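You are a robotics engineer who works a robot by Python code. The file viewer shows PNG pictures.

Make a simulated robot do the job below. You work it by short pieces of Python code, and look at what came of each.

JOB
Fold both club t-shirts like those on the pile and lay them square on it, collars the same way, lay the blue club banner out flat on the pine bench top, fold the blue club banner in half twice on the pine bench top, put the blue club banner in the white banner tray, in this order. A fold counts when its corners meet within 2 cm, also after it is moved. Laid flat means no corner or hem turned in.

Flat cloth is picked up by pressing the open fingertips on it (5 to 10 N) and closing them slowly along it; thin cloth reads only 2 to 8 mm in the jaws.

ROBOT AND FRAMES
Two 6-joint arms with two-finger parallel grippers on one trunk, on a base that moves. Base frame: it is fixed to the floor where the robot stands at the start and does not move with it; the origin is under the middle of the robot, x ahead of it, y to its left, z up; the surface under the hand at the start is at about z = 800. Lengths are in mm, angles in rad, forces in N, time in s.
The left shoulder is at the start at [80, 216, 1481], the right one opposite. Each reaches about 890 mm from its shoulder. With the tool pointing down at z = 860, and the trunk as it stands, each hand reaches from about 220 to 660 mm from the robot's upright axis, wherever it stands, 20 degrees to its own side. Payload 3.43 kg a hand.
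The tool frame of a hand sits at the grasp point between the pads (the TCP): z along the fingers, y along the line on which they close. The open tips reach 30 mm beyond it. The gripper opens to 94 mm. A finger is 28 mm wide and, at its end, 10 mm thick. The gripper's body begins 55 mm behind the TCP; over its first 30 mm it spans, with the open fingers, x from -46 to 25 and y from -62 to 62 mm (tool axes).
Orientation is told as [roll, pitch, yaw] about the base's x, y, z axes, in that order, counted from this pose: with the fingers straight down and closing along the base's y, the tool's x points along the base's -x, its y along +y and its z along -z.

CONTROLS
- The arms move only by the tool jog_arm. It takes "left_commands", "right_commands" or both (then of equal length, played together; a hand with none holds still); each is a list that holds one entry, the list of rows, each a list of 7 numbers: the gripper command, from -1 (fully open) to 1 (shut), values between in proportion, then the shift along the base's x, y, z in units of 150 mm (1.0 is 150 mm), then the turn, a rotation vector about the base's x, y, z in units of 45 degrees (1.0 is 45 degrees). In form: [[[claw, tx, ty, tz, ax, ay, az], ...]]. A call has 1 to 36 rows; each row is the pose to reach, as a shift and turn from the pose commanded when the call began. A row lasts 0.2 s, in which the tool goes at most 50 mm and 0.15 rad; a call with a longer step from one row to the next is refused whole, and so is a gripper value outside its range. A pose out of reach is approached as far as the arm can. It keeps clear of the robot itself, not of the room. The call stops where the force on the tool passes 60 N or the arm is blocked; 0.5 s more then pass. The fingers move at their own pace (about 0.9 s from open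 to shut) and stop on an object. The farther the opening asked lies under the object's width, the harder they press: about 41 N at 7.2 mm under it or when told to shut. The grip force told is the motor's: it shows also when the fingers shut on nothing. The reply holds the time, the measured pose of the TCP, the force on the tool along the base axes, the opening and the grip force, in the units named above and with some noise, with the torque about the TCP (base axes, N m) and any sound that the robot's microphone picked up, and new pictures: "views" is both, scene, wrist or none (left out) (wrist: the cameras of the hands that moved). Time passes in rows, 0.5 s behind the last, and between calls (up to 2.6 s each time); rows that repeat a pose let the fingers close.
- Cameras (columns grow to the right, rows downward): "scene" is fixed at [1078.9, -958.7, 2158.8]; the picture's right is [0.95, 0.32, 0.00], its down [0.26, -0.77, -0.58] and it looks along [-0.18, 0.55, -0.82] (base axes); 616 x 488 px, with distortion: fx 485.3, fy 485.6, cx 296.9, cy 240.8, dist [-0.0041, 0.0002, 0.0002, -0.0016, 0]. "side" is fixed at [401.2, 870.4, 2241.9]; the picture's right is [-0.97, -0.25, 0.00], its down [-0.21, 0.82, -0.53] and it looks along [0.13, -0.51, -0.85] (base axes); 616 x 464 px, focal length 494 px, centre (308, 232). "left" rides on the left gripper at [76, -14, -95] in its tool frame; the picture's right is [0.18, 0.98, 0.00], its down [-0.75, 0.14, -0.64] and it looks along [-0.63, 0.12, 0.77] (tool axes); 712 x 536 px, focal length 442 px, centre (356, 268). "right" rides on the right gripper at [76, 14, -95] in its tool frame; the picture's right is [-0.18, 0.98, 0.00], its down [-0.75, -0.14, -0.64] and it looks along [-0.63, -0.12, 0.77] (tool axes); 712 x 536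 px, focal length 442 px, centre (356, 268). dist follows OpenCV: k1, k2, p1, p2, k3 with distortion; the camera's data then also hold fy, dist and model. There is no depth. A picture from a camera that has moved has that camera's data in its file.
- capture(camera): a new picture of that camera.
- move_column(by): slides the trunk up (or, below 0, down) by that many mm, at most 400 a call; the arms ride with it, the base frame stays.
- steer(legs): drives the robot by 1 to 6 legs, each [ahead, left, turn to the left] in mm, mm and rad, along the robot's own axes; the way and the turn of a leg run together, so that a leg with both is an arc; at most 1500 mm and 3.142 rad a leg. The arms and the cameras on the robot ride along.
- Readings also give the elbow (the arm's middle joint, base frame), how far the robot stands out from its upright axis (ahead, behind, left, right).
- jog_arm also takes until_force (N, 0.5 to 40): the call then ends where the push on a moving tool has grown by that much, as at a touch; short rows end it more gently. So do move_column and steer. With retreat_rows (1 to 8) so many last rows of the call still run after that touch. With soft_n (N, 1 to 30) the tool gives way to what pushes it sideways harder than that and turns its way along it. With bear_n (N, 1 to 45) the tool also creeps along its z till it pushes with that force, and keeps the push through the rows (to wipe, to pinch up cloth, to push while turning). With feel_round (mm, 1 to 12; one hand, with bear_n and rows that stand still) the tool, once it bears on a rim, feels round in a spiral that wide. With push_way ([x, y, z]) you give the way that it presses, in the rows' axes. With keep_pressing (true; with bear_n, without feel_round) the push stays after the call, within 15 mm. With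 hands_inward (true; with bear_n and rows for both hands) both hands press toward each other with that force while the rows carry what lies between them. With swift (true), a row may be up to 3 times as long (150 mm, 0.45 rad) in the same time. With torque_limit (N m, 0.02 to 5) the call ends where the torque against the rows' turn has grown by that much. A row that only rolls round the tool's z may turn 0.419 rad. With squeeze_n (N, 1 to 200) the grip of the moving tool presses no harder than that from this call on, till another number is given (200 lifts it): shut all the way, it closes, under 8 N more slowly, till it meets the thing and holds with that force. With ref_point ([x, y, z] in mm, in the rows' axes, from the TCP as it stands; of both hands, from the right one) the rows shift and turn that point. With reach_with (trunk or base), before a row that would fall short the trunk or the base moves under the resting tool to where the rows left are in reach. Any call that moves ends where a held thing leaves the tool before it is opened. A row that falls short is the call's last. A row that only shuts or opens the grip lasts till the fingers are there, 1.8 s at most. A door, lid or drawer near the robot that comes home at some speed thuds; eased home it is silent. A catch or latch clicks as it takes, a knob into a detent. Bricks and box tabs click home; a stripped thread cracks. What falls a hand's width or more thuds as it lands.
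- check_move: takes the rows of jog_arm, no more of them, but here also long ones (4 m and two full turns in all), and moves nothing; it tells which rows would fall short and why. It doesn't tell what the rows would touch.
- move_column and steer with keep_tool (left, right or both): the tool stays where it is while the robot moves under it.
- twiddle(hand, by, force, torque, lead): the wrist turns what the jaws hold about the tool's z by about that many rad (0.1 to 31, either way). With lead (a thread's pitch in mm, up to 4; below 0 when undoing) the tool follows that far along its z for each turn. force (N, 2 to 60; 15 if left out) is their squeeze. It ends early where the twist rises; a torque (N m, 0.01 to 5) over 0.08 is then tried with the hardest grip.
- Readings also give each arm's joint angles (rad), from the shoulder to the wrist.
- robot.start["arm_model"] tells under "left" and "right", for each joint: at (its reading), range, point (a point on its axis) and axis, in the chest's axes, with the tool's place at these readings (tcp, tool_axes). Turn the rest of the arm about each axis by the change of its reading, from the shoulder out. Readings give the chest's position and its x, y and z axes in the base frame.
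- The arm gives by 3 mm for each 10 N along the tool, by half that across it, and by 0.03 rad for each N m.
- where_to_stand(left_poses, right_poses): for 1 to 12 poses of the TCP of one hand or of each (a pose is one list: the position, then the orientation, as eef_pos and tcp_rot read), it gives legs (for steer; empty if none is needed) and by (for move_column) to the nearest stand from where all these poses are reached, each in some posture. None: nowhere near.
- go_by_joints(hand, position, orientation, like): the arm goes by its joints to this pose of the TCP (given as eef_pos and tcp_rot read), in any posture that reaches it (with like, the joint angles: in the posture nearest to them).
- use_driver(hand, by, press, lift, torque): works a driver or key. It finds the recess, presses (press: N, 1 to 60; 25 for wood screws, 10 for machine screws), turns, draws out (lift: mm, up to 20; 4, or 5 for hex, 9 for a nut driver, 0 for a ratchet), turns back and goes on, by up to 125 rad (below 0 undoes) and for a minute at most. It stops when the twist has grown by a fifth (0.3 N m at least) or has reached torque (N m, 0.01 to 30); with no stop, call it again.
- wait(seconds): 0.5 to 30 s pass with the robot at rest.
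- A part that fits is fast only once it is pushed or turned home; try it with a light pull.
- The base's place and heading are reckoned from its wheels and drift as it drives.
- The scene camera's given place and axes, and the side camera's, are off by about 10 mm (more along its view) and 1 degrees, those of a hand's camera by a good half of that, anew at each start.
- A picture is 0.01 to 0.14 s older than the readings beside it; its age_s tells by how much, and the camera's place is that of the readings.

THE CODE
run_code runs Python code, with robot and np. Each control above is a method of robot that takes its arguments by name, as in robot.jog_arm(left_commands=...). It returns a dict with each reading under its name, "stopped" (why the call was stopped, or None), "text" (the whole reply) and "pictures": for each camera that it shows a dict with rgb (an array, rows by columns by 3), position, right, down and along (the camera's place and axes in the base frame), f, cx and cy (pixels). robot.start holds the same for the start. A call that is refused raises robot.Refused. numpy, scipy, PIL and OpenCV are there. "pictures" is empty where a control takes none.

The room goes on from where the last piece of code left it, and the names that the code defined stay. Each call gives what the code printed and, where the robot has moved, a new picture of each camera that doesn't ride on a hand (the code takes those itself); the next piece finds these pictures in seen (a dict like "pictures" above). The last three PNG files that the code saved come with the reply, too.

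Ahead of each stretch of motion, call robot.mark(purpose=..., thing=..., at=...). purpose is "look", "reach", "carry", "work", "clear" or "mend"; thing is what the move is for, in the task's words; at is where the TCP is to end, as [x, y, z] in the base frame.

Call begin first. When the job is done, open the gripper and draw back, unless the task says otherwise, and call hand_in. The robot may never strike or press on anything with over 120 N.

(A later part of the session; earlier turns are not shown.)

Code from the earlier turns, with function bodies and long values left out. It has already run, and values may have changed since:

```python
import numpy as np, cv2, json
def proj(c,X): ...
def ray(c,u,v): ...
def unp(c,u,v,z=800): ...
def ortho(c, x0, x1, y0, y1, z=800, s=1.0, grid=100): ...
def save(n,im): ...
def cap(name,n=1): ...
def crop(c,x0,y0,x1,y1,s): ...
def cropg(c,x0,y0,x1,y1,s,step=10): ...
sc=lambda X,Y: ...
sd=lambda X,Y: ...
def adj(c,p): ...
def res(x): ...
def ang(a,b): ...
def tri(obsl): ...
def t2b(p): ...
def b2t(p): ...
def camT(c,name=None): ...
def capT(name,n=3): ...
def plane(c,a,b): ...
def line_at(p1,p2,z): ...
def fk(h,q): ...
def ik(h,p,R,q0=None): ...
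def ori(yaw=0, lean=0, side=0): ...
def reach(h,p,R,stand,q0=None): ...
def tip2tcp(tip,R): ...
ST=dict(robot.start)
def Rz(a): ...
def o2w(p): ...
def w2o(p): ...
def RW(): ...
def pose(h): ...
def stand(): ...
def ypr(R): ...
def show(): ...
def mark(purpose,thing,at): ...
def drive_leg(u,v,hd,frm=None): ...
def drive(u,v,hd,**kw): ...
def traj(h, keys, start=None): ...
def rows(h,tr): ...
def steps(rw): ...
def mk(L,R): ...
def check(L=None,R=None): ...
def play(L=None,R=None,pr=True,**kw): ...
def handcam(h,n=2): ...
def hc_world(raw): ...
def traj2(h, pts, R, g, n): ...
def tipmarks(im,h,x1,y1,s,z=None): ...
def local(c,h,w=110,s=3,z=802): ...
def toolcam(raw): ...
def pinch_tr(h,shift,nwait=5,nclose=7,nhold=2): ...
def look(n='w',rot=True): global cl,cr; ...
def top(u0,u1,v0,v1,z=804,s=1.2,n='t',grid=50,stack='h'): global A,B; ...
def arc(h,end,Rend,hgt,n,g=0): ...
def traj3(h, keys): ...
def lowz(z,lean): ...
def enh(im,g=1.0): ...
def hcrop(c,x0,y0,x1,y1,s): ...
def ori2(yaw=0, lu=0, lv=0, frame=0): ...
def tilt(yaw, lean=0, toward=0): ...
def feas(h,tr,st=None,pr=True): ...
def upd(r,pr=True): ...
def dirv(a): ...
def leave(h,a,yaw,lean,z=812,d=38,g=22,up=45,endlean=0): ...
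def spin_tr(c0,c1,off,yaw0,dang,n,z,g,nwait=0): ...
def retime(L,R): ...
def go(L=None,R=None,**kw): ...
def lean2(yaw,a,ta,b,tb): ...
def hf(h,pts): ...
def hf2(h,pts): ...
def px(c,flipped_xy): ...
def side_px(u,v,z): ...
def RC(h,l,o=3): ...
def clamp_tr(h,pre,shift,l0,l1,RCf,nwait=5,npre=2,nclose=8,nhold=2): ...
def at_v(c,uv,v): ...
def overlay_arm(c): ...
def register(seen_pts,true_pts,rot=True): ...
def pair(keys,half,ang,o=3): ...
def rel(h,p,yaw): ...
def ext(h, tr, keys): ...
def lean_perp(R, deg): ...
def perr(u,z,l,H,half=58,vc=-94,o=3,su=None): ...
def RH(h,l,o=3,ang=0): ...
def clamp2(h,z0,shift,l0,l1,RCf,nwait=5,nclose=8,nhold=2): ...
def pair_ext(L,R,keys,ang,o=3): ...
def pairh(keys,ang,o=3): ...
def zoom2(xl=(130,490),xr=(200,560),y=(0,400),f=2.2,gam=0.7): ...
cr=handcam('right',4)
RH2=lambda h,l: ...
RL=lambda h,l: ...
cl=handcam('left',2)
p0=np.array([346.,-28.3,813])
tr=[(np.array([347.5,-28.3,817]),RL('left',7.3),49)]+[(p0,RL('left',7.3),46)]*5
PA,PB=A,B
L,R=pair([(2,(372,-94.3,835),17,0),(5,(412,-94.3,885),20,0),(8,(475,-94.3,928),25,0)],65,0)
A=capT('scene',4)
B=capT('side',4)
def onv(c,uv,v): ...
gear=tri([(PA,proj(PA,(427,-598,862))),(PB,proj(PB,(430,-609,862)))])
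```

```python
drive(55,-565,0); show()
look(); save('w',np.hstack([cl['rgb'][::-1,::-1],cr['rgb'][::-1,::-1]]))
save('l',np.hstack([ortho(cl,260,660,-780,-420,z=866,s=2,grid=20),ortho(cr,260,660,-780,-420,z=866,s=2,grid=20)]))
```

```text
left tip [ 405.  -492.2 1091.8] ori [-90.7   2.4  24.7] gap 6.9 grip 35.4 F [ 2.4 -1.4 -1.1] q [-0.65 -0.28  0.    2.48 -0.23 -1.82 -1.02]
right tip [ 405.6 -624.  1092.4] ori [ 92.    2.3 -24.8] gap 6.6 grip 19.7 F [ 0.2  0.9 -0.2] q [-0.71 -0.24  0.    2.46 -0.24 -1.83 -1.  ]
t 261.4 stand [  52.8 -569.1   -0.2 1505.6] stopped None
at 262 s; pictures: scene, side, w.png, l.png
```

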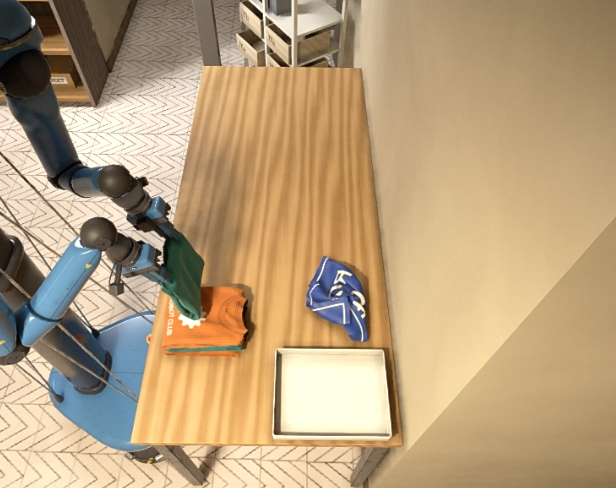

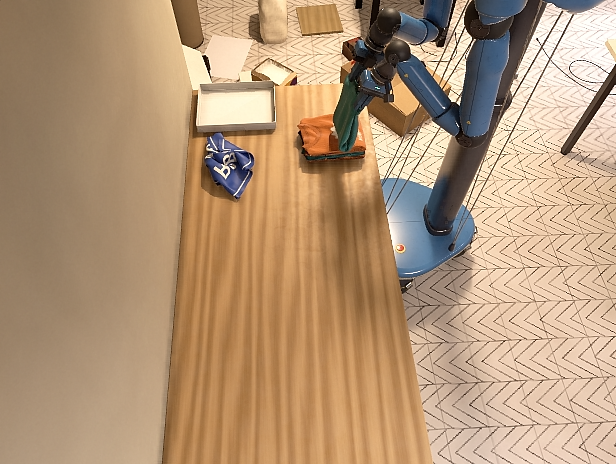

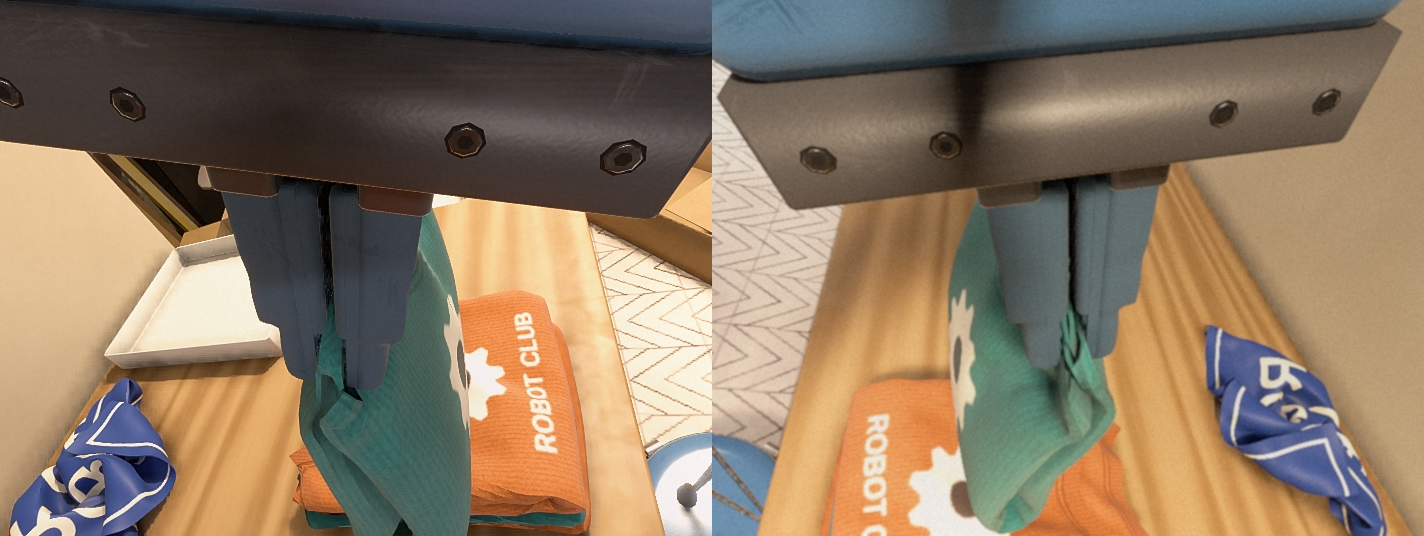

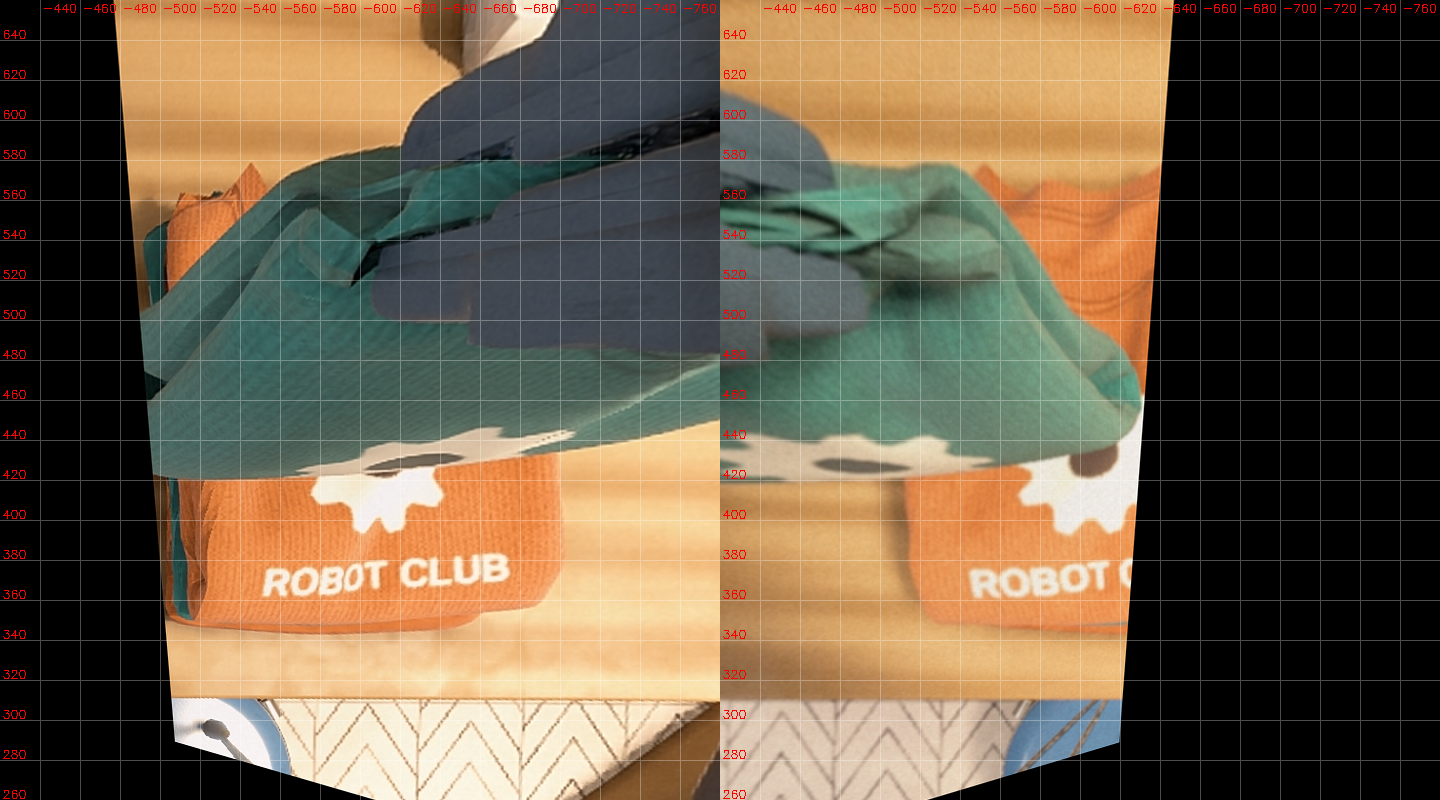

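```python
def T2(c1,p1,c2,p2,z): return tri([(c1,proj(c1,(*p1,z))),(c2,proj(c2,(*p2,z)))])[0]
s1=T2(cl,(362,-552),cr,(362,-545),866); s2=T2(cl,(578,-546),cr,(578,-552),866)
t1=T2(PA,(355,-537),PB,(356,-551),862); t2=T2(PA,(584,-547),PB,(584,-537),862)
s3=unp(cr,*proj(cr,(432,-607,866)),z=871); print(s1.round(),t1.round(),s2.round(),t2.round(),s3.round())
register([s1,s2,s3],[t1,t2,gear[0]],rot=False); show()
L,R=pair([(3,(352,-585,1091),22,0),(6,(325,-600,1082),20,0),(8,(339,-600.5,1063),17,0),(11,(400,-598,1028),10,0)],66,2.4)
feas('left',L);feas('right',R)
go(L,R)
look(); top(280,680,-780,-420,z=880,s=1.8)
```

```text
[ 362. -549.  874.] [ 358. -542.  872.] [ 583. -549.  859.] [ 583. -543.  855.] [ 431. -609.  871.]
turn 0.0 shift [-1.2  6.3] resid [[2.4, -0.3], [-1.8, 0.8], [-0.6, -0.5]]
left tip [ 403.8 -485.9 1091.8] ori [-90.7   2.4  24.7] gap 6.9 grip 35.4 F [ 2.4 -1.4 -1.1] q [-0.65 -0.28  0.    2.48 -0.23 -1.82 -1.02]
right tip [ 404.4 -617.7 1092.4] ori [ 92.    2.3 -24.8] gap 6.6 grip 19.7 F [ 0.2  0.9 -0.2] q [-0.71 -0.24  0.    2.46 -0.24 -1.83 -1.  ]
t 261.4 stand [  51.6 -562.8   -0.2 1505.6] stopped None
left err 0.0 at 2 qmin [-1.02 -0.3   0.    2.2  -0.31 -1.95 -0.94] qmax [-0.66 -0.14  0.    2.5  -0.08 -1.86 -0.66]
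right err 13.2 at 4 qmin [-0.71 -0.46  0.    2.28 -0.23 -1.87 -1.21] qmax [-0.41 -0.23  0.    2.57 -0.01 -1.81 -0.99]
Traceback (most recent call last):
  File "code90", line 8, in <module>
    go(L,R)
    ~~^^^^^
  File "code40", line 16, in go
    if 'every row is in reach' not in r['text']: raise RuntimeError(r['text'])
                                                 ^^^^^^^^^^^^^^^^^^^^^^^^^^^^^
RuntimeError: right hand would fall short: row 3, 4, 5, 6, 7 (row 3: joint 3 at its end (1 is at the shoulder); short by 12.0 mm and 0.017 rad; another posture of the arm reaches the last pose; with reach_with the robot looks for a place from which the rows are in reach)
at 262 s; pictures: scene, side
```

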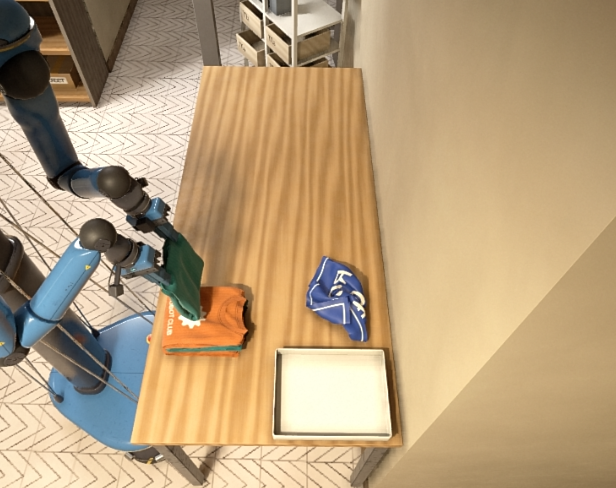

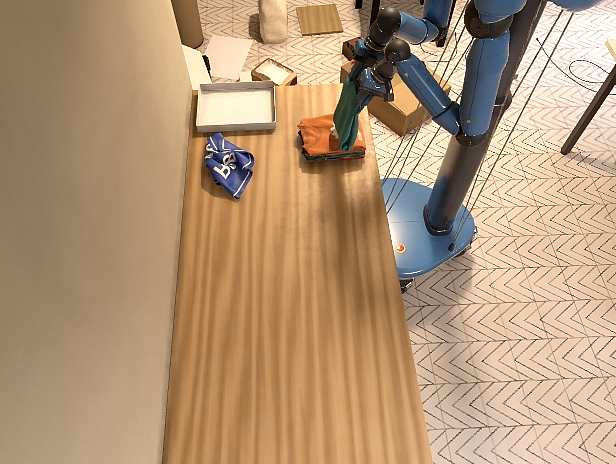

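```python
st=stand()
def perr2(u,v,z,l,s,half=66,ang=2.4,o=3):
    e=[]
    for h,sg in(('left',1),('right',-1)):
        R=RH(h,l,o,ang); p=np.array([u,v,z])+sg*half*dirv(90+ang)
        e.append(reach(h,tip2tcp(p,R),R,s,np.array(ST[h+'_joint angles']))[1])
    return round(float(max(e)),1)
for du in (0,-25,-45):
    s=(st[0]+du,st[1],st[2],st[3])
    print(du)
    for u,z in((352,1088),(330,1080),(340,1062),(400,1028),(464,973),(510,918),(541,884),(600,880)):
        ok=[l for l in range(-30,40,2) if perr2(u,-598,z,l,s)<0.3]
        print('  ',u,z,(ok[0],ok[-1]) if ok else None)
```

```text
0
   352 1088 None
   330 1080 None
   340 1062 (12, 38)
   400 1028 (4, 38)
   464 973 (-8, 38)
   510 918 (-30, 38)
   541 884 (-28, 38)
   600 880 (-14, 38)
-25
   352 1088 (18, 38)
   330 1080 (16, 38)
   340 1062 (12, 38)
   400 1028 (4, 38)
   464 973 (-10, 38)
   510 918 (-30, 38)
   541 884 (-22, 38)
   600 880 (-10, 38)
-45
   352 1088 (18, 38)
   330 1080 (16, 38)
   340 1062 (12, 38)
   400 1028 (4, 38)
   464 973 (-12, 38)
   510 918 (-30, 38)
   541 884 (-18, 38)
   600 880 (-4, 38)
at 262 s; pictures: none, as the robot has not moved
```

```python
drive(24,-580,-0.2); show()
L,R=pair([(2,(350,-588,1090),22,0),(5,(326,-600,1080),20,0),(7,(339,-600.5,1063),17,0),(10,(400,-598,1028),10,0)],66,2.4)
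feas('left',L);feas('right',R)
go(L,R)
look(); save('w',np.hstack([cl['rgb'][::-1,::-1],cr['rgb'][::-1,::-1]])); top(280,680,-780,-420,z=880,s=1.8)
```

```text
left tip [ 371.9 -506.2 1093.3] ori [-90.7   2.2  24.9] gap 6.9 grip 34.8 F [2.  0.1 0.7] q [-0.65 -0.28  0.    2.48 -0.23 -1.82 -1.02]
right tip [ 372.5 -638.  1093.3] ori [ 92.    2.5 -25. ] gap 6.6 grip 20.5 F [ 0.7 -0.6  0.1] q [-0.71 -0.24  0.    2.46 -0.24 -1.83 -1.  ]
t 263.3 stand [  27.8 -575.5   -0.4 1505.6] stopped None
left err 0.0 at 0 qmin [-0.88 -0.29  0.    2.17 -0.27 -1.92 -0.98] qmax [-0.57 -0.11  0.    2.49 -0.06 -1.87 -0.77]
right err 0.0 at 6 qmin [-0.68 -0.39  0.    2.21 -0.21 -1.88 -1.21] qmax [-0.42 -0.15  0.    2.55 -0.02 -1.83 -1.03]
left tip [ 399.8 -530.  1027.1] ori [-88.2   3.2  10.2] gap 6.9 grip 35.1 F [ 1.6 -1.3 -0.6] q [-0.55 -0.11  0.    2.17 -0.05 -1.88 -1.  ]
right tip [ 406.1 -661.6 1027.7] ori [92.9  2.7 -9.9] gap 6.6 grip 20.5 F [0.5 0.3 0.5] q [-0.44 -0.13  0.    2.19 -0.02 -1.88 -1.2 ]
t 266.0 stand [  28.1 -575.3   -0.4 1505.6] stopped None
at 267 s; pictures: scene, side, w.png, t.png
```

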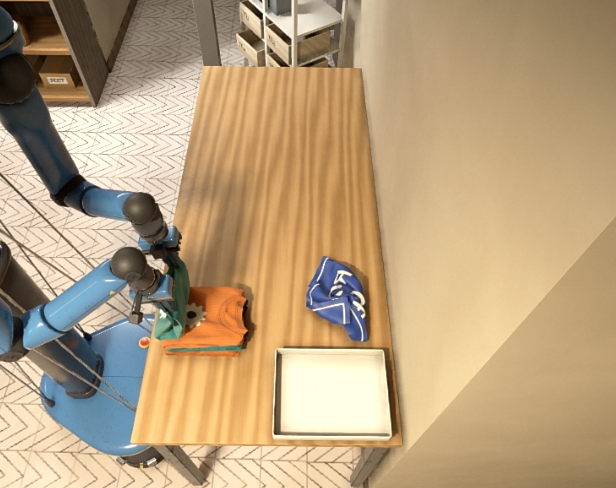

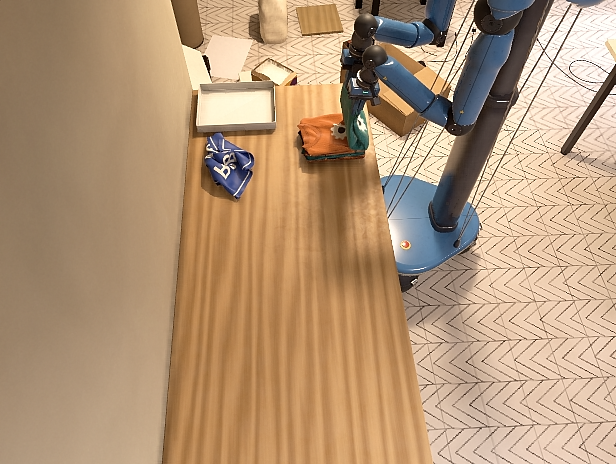

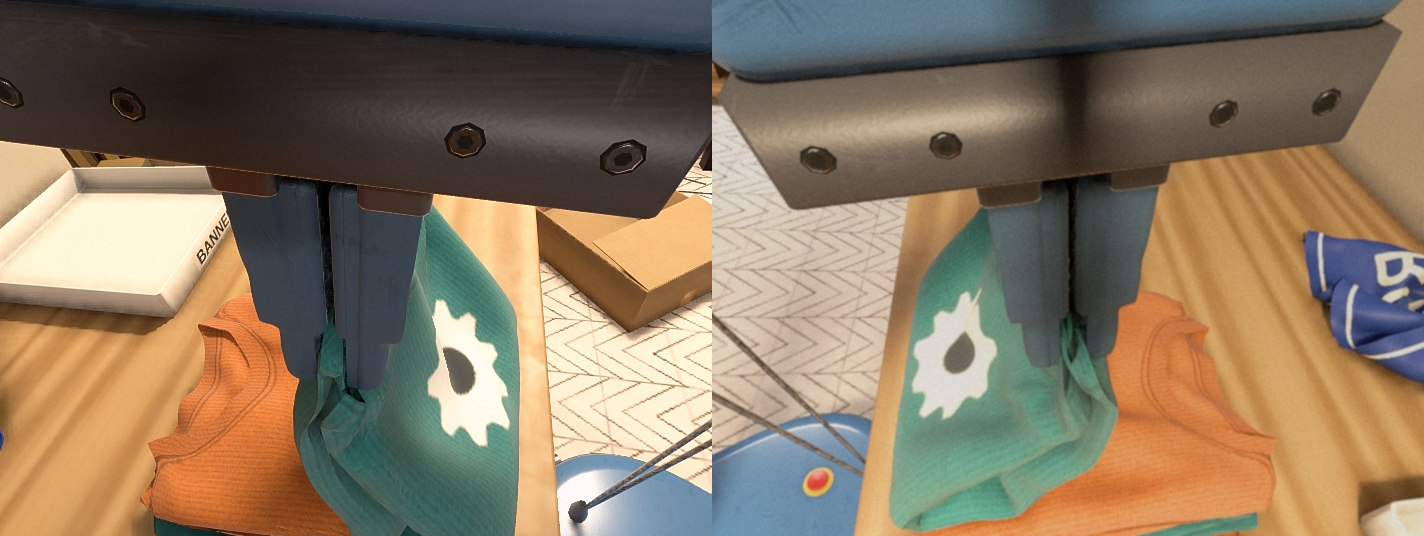

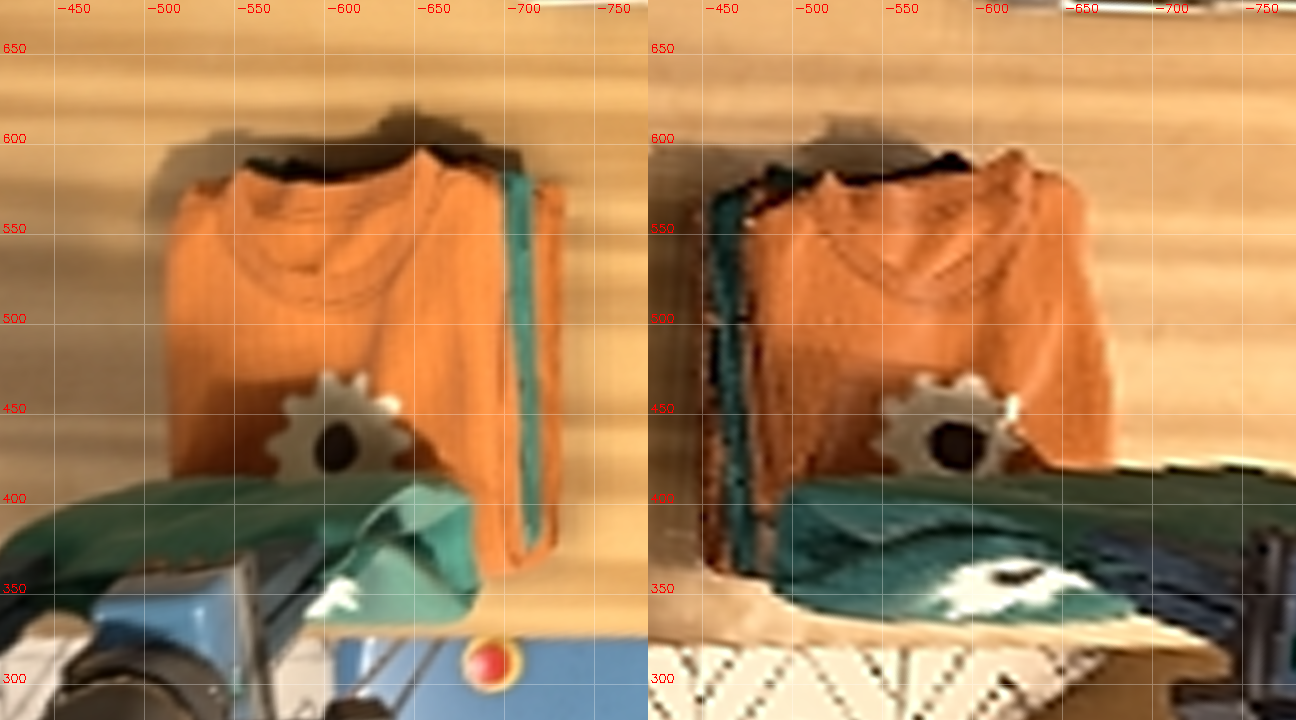

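```python
a=tri([(cl,(711-149,535-442)),(cr,(711-(1209-712),535-329))]); b=tri([(cl,(711-199,535-325)),(cr,(711-(1274-712),535-438))])
print(a,b); print(t2, T2(PA,(595,-646),PB,(595,-641),862))
save('l',np.hstack([ortho(cl,290,650,-760,-440,z=870,s=2.2,grid=20),ortho(cr,290,650,-760,-440,z=870,s=2.2,grid=20)]))
A=capT('scene',4);B=capT('side',4)
save('z',np.hstack([cv2.resize(A['rgb'][250:370,140:260],None,fx=6,fy=6,interpolation=cv2.INTER_CUBIC),cv2.resize(B['rgb'][70:190,275:395],None,fx=6,fy=6,interpolation=cv2.INTER_CUBIC)]))
```

```text
(array([ 581.56099578, -543.32147869,  857.31889555]), [0.3, 0.2]) (array([ 591.17541961, -643.79182345,  861.62837445]), [0.0, 0.0])
[ 583.40735457 -543.23442961  855.02113535] [ 594.72526643 -644.35722298  858.52864626]
at 267 s; pictures: l.png, z.png
```

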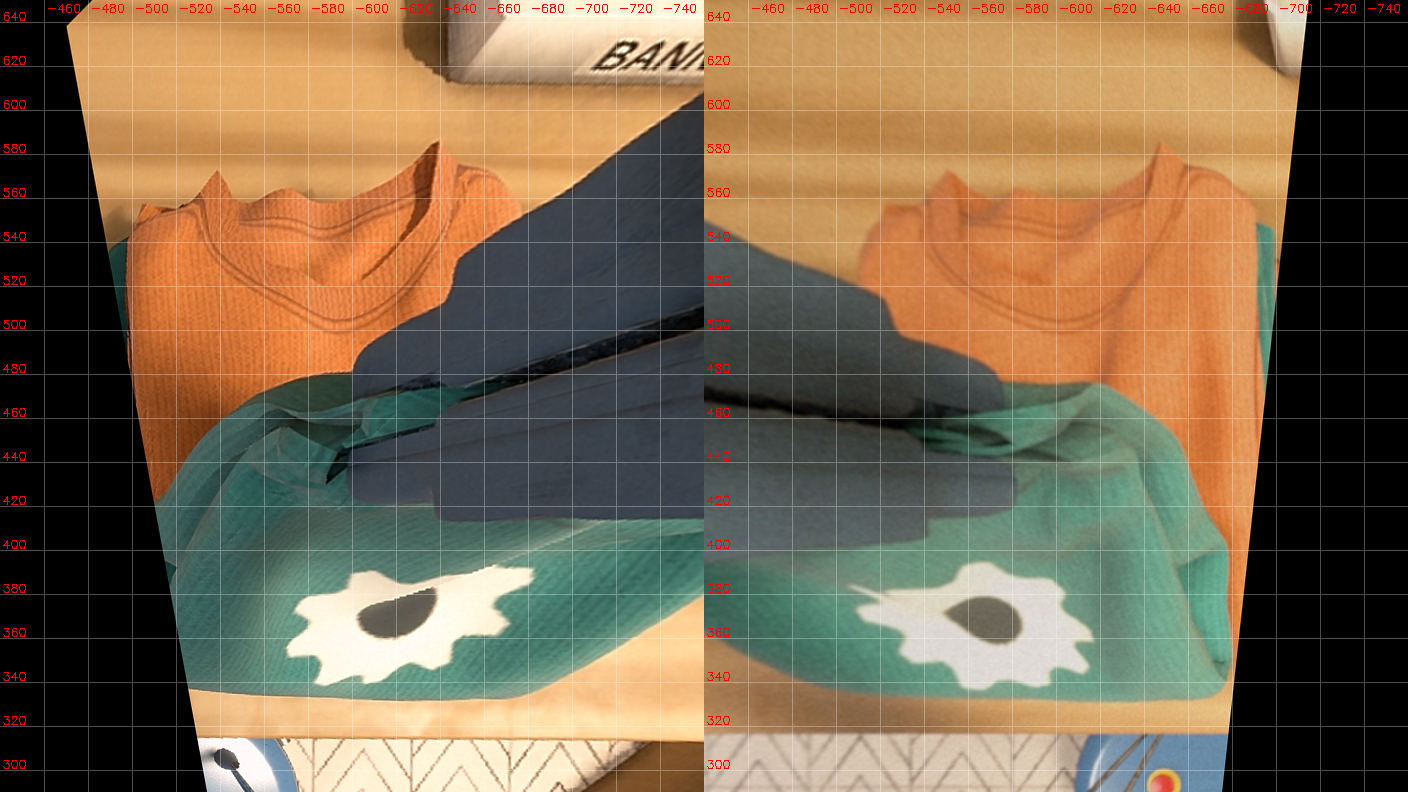

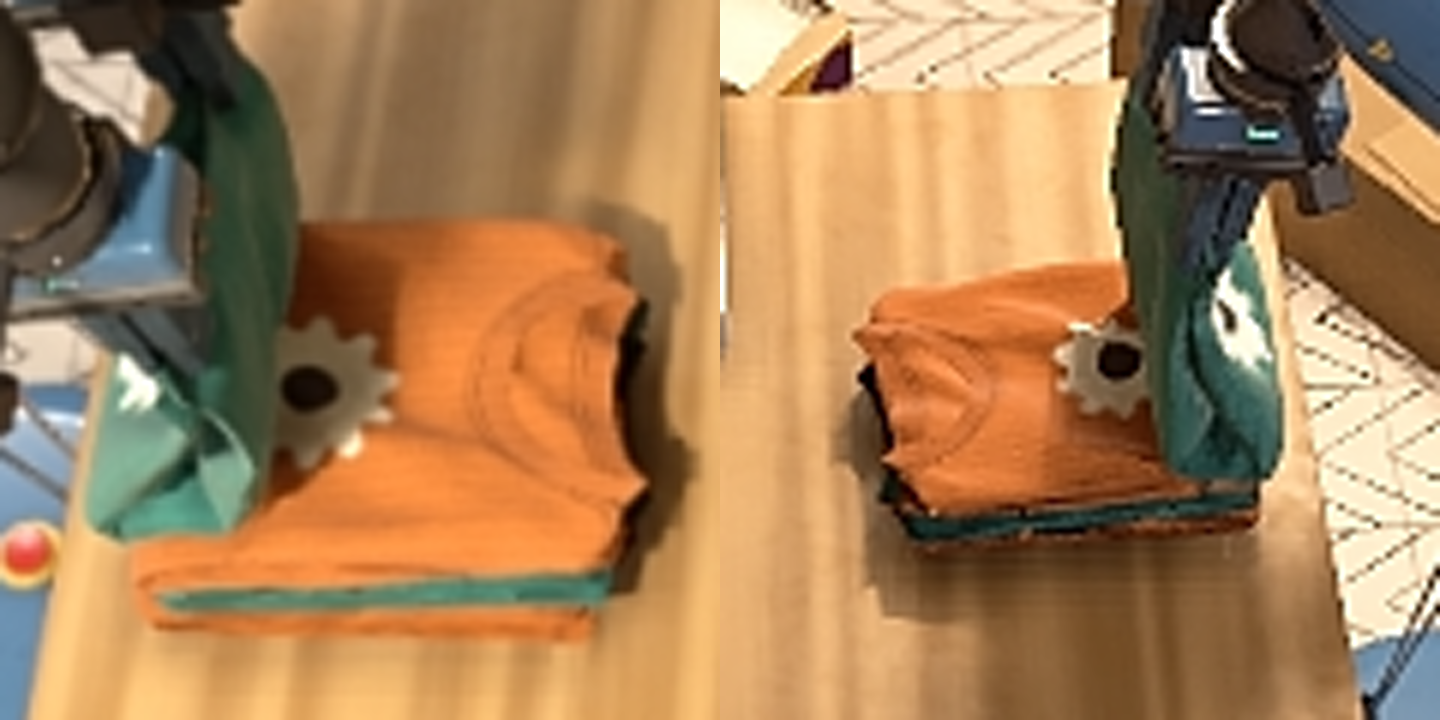

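```python
L,R=pair([(3,(462,-599,976),2,0),(6,(510,-596,921),-8,0),(9,(541,-593.5,887),-16,0)],66,2.4)
feas('left',L);feas('right',R)
go(L,R)
look(); top(280,680,-780,-420,z=885,s=1.8)
save('l',np.hstack([local(cl,'left',w=110,s=3,z=865),local(cr,'right',w=110,s=3,z=865)]))
```

```text
left err 0.0 at 8 qmin [-0.51 -0.05  0.    0.86 -0.02 -1.87 -1.23] qmax [-0.29  0.52  0.    2.06  0.14 -1.63 -1.02]
right err 0.0 at 8 qmin [-0.38 -0.07  0.    0.85  0.01 -1.88 -1.37] qmax [-0.25  0.52  0.    2.08  0.11 -1.64 -1.24]
left tip [ 538.7 -527.8  887.3] ori [-87.    2.6 -16.3] gap 6.6 grip 33.3 F [ 2.7 -0.8  0.4] q [-0.29  0.53  0.    0.84  0.14 -1.63 -1.24]
right tip [ 543.4 -659.4  886.7] ori [91.6  3.1 16. ] gap 6.6 grip 20.2 F [1.4 1.  1.1] q [-0.25  0.53  0.    0.84  0.11 -1.64 -1.37]
t 269.1 stand [  28.  -575.3   -0.4 1505.6] stopped None
at 270 s; pictures: scene, side, w.png, t.png, l.png
```

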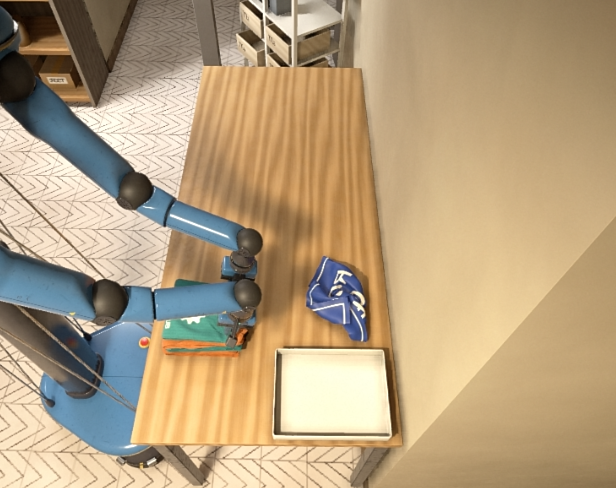

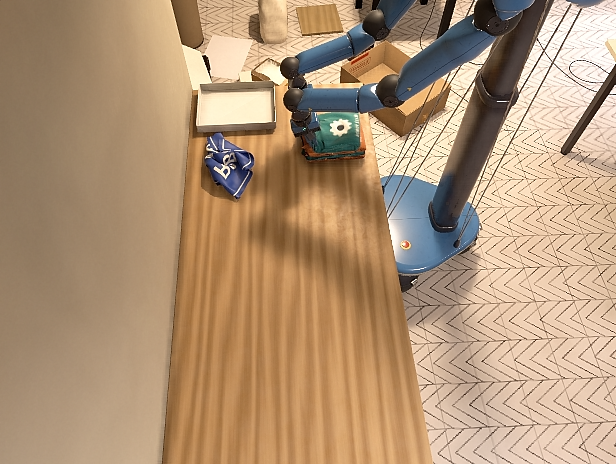

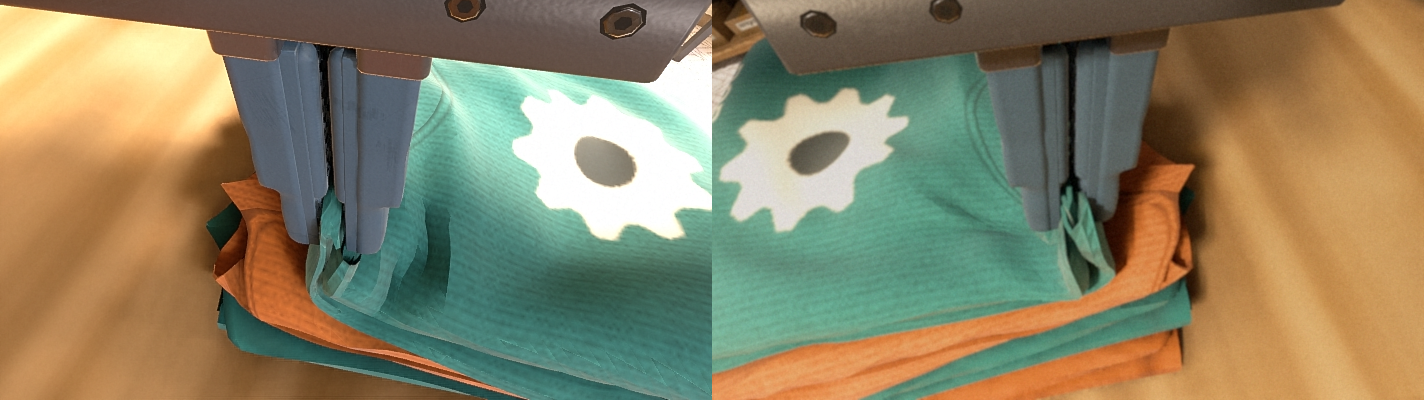

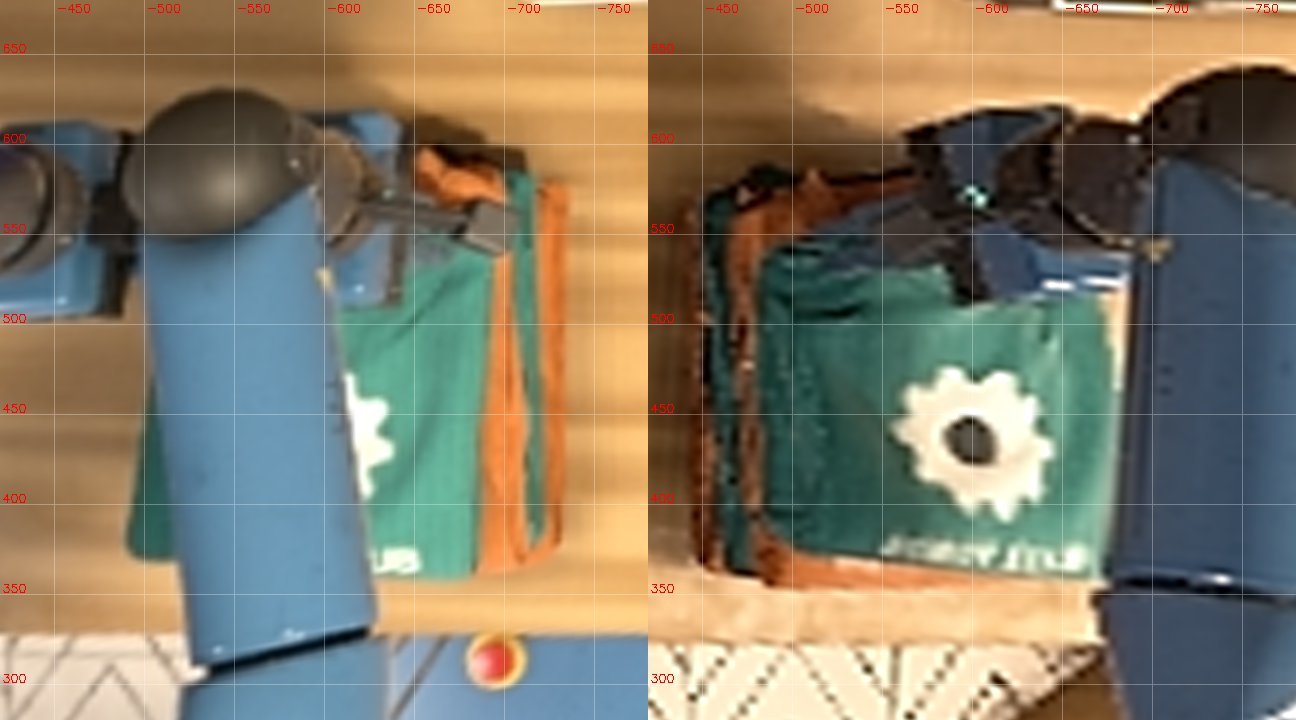

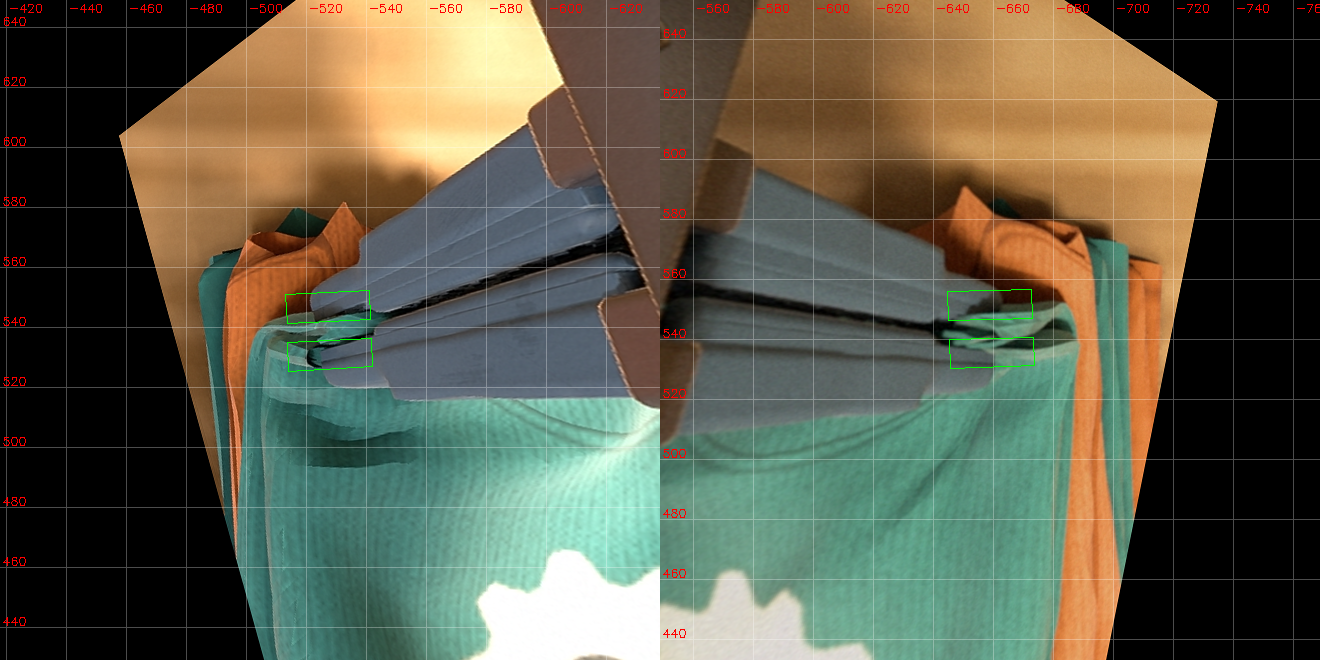

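```python
A=capT('scene',6);B=capT('side',6)
save('z',np.hstack([cv2.resize(A['rgb'][265:365,150:270],None,fx=7,fy=7,interpolation=cv2.INTER_CUBIC),cv2.resize(B['rgb'][80:180,275:395],None,fx=7,fy=7,interpolation=cv2.INTER_CUBIC)]))
save('w',np.hstack([cl['rgb'][::-1,::-1],cr['rgb'][::-1,::-1]]))
print(tri([(cl,px(None,(605,162))),(cr,px(None,(819-712,153)))]))
```

```text
(array([ 431.15126689, -597.9070546 ,  883.85795118]), [0.7, 0.6])
at 272 s; pictures: z.png, w.png
```

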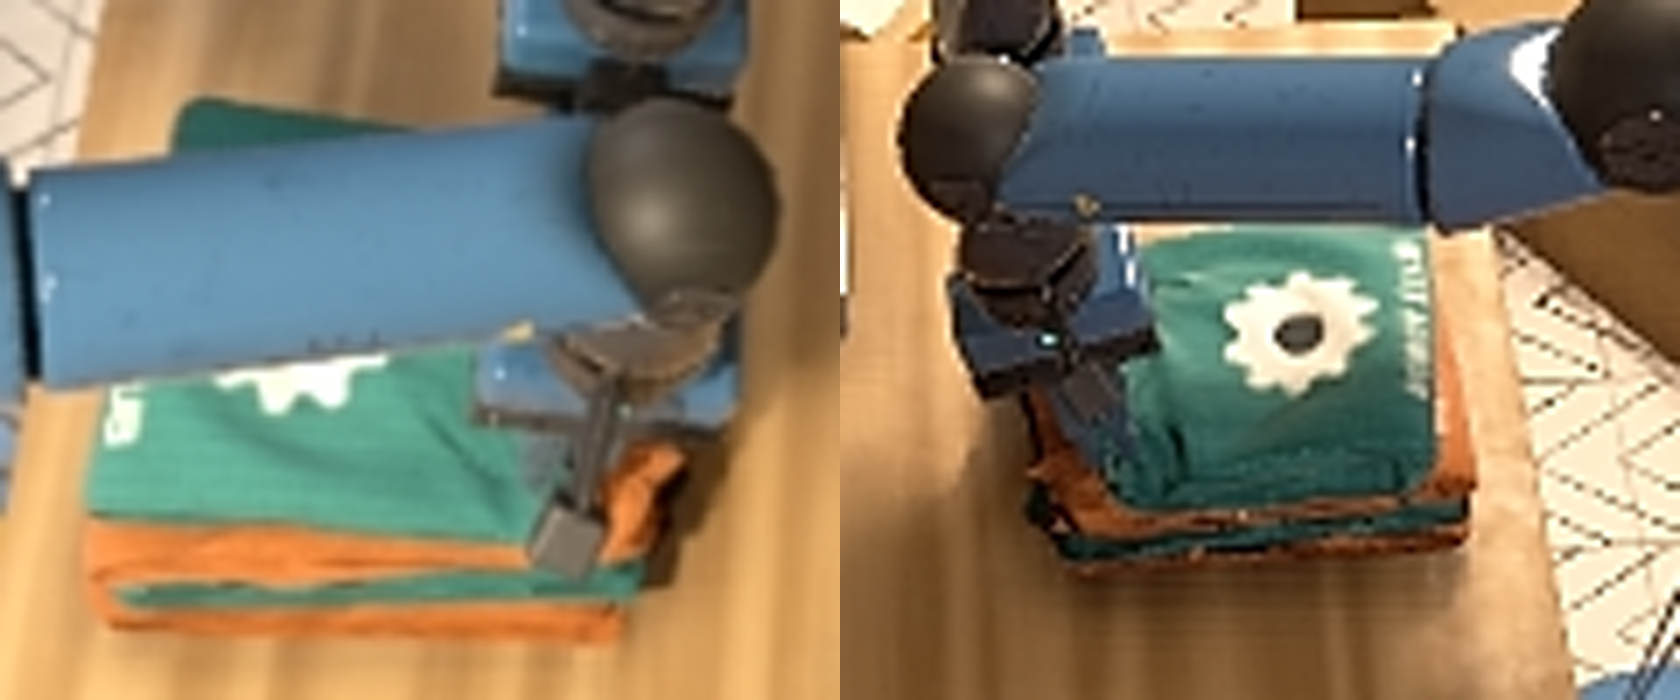

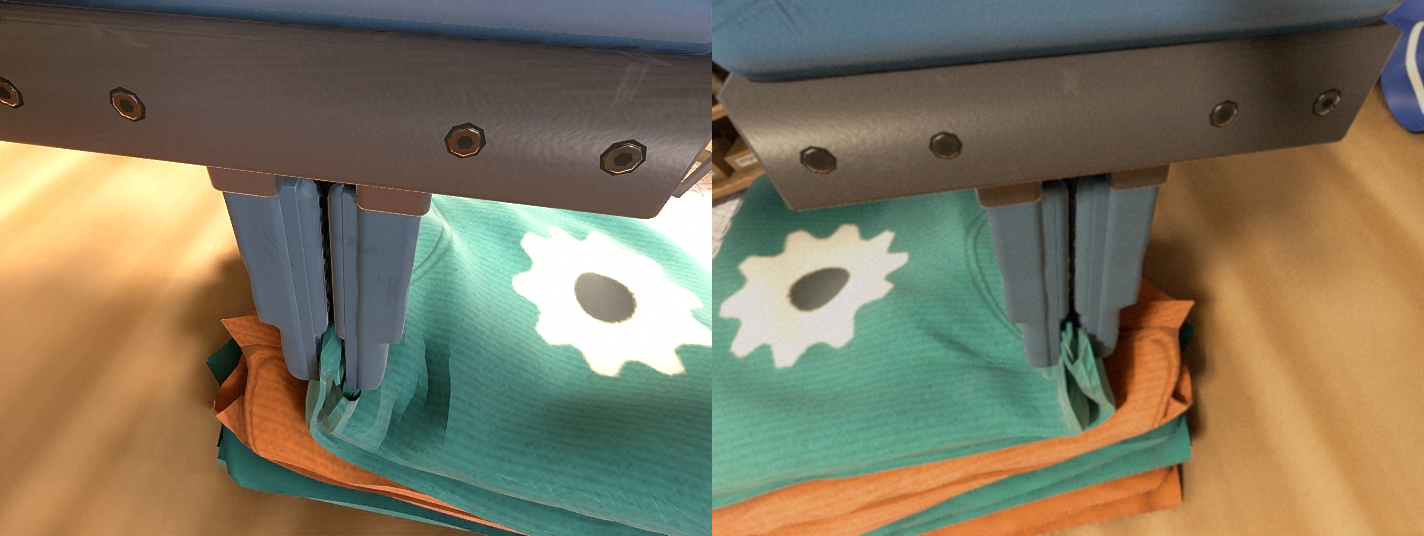

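```python
def paira(keys,half,o=3):
    return [traj3(h,[(n,np.array(p,float)+sg*half*dirv(90+a),RH(h,l,o,a),g) for n,p,l,g,a in keys]) for h,sg in(('left',1),('right',-1))]
L,R=paira([(3,(500,-594,950),-4,0,2.4),(6,(425,-596,1025),8,0,2.4),(9,(352,-600,1080),19,0,3.5),(12,(338,-611,1087),19,0,7.4),(13,(338,-611,1087),19,0,7.4),(16,(346,-611,1062),16,0,7.4),(19,(402,-606,1026),9,0,7.4)],66)
feas('left',L);feas('right',R)
mark('mend','teal club t-shirt',(532,-591,915))
go(L,R)
look(); top(280,680,-780,-420,z=875,s=1.8)
save('l',np.hstack([ortho(cl,290,650,-760,-440,z=870,s=2.2,grid=20),ortho(cr,290,650,-760,-440,z=870,s=2.2,grid=20)]))
```

```text
left err 0.0 at 10 qmin [-0.9  -0.23  0.    1.12 -0.28 -1.99 -1.2 ] qmax [-0.31  0.41  0.    2.45  0.12 -1.71 -0.69]
right err 0.0 at 11 qmin [-0.56 -0.35  0.    1.12 -0.11 -1.92 -1.35] qmax [-0.26  0.4   0.    2.54  0.1  -1.72 -1.13]
left tip [ 394.  -539.8 1025.3] ori [-83.    3.2   8.9] gap 6.3 grip 33.1 F [ 4.  -2.6 -0.8] q [-0.59 -0.1   0.    2.15 -0.06 -1.9  -0.87]
right tip [ 411.1 -672.  1025.6] ori [97.5  2.9 -9.1] gap 6.6 grip 19.4 F [-1.9 -0.4 -1.3] q [-0.38 -0.13  0.    2.18  0.01 -1.89 -1.32]
t 276.7 stand [  28.2 -575.4   -0.4 1505.6] stopped None
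at 277 s; pictures: scene, side, w.png, t.png, l.png
```

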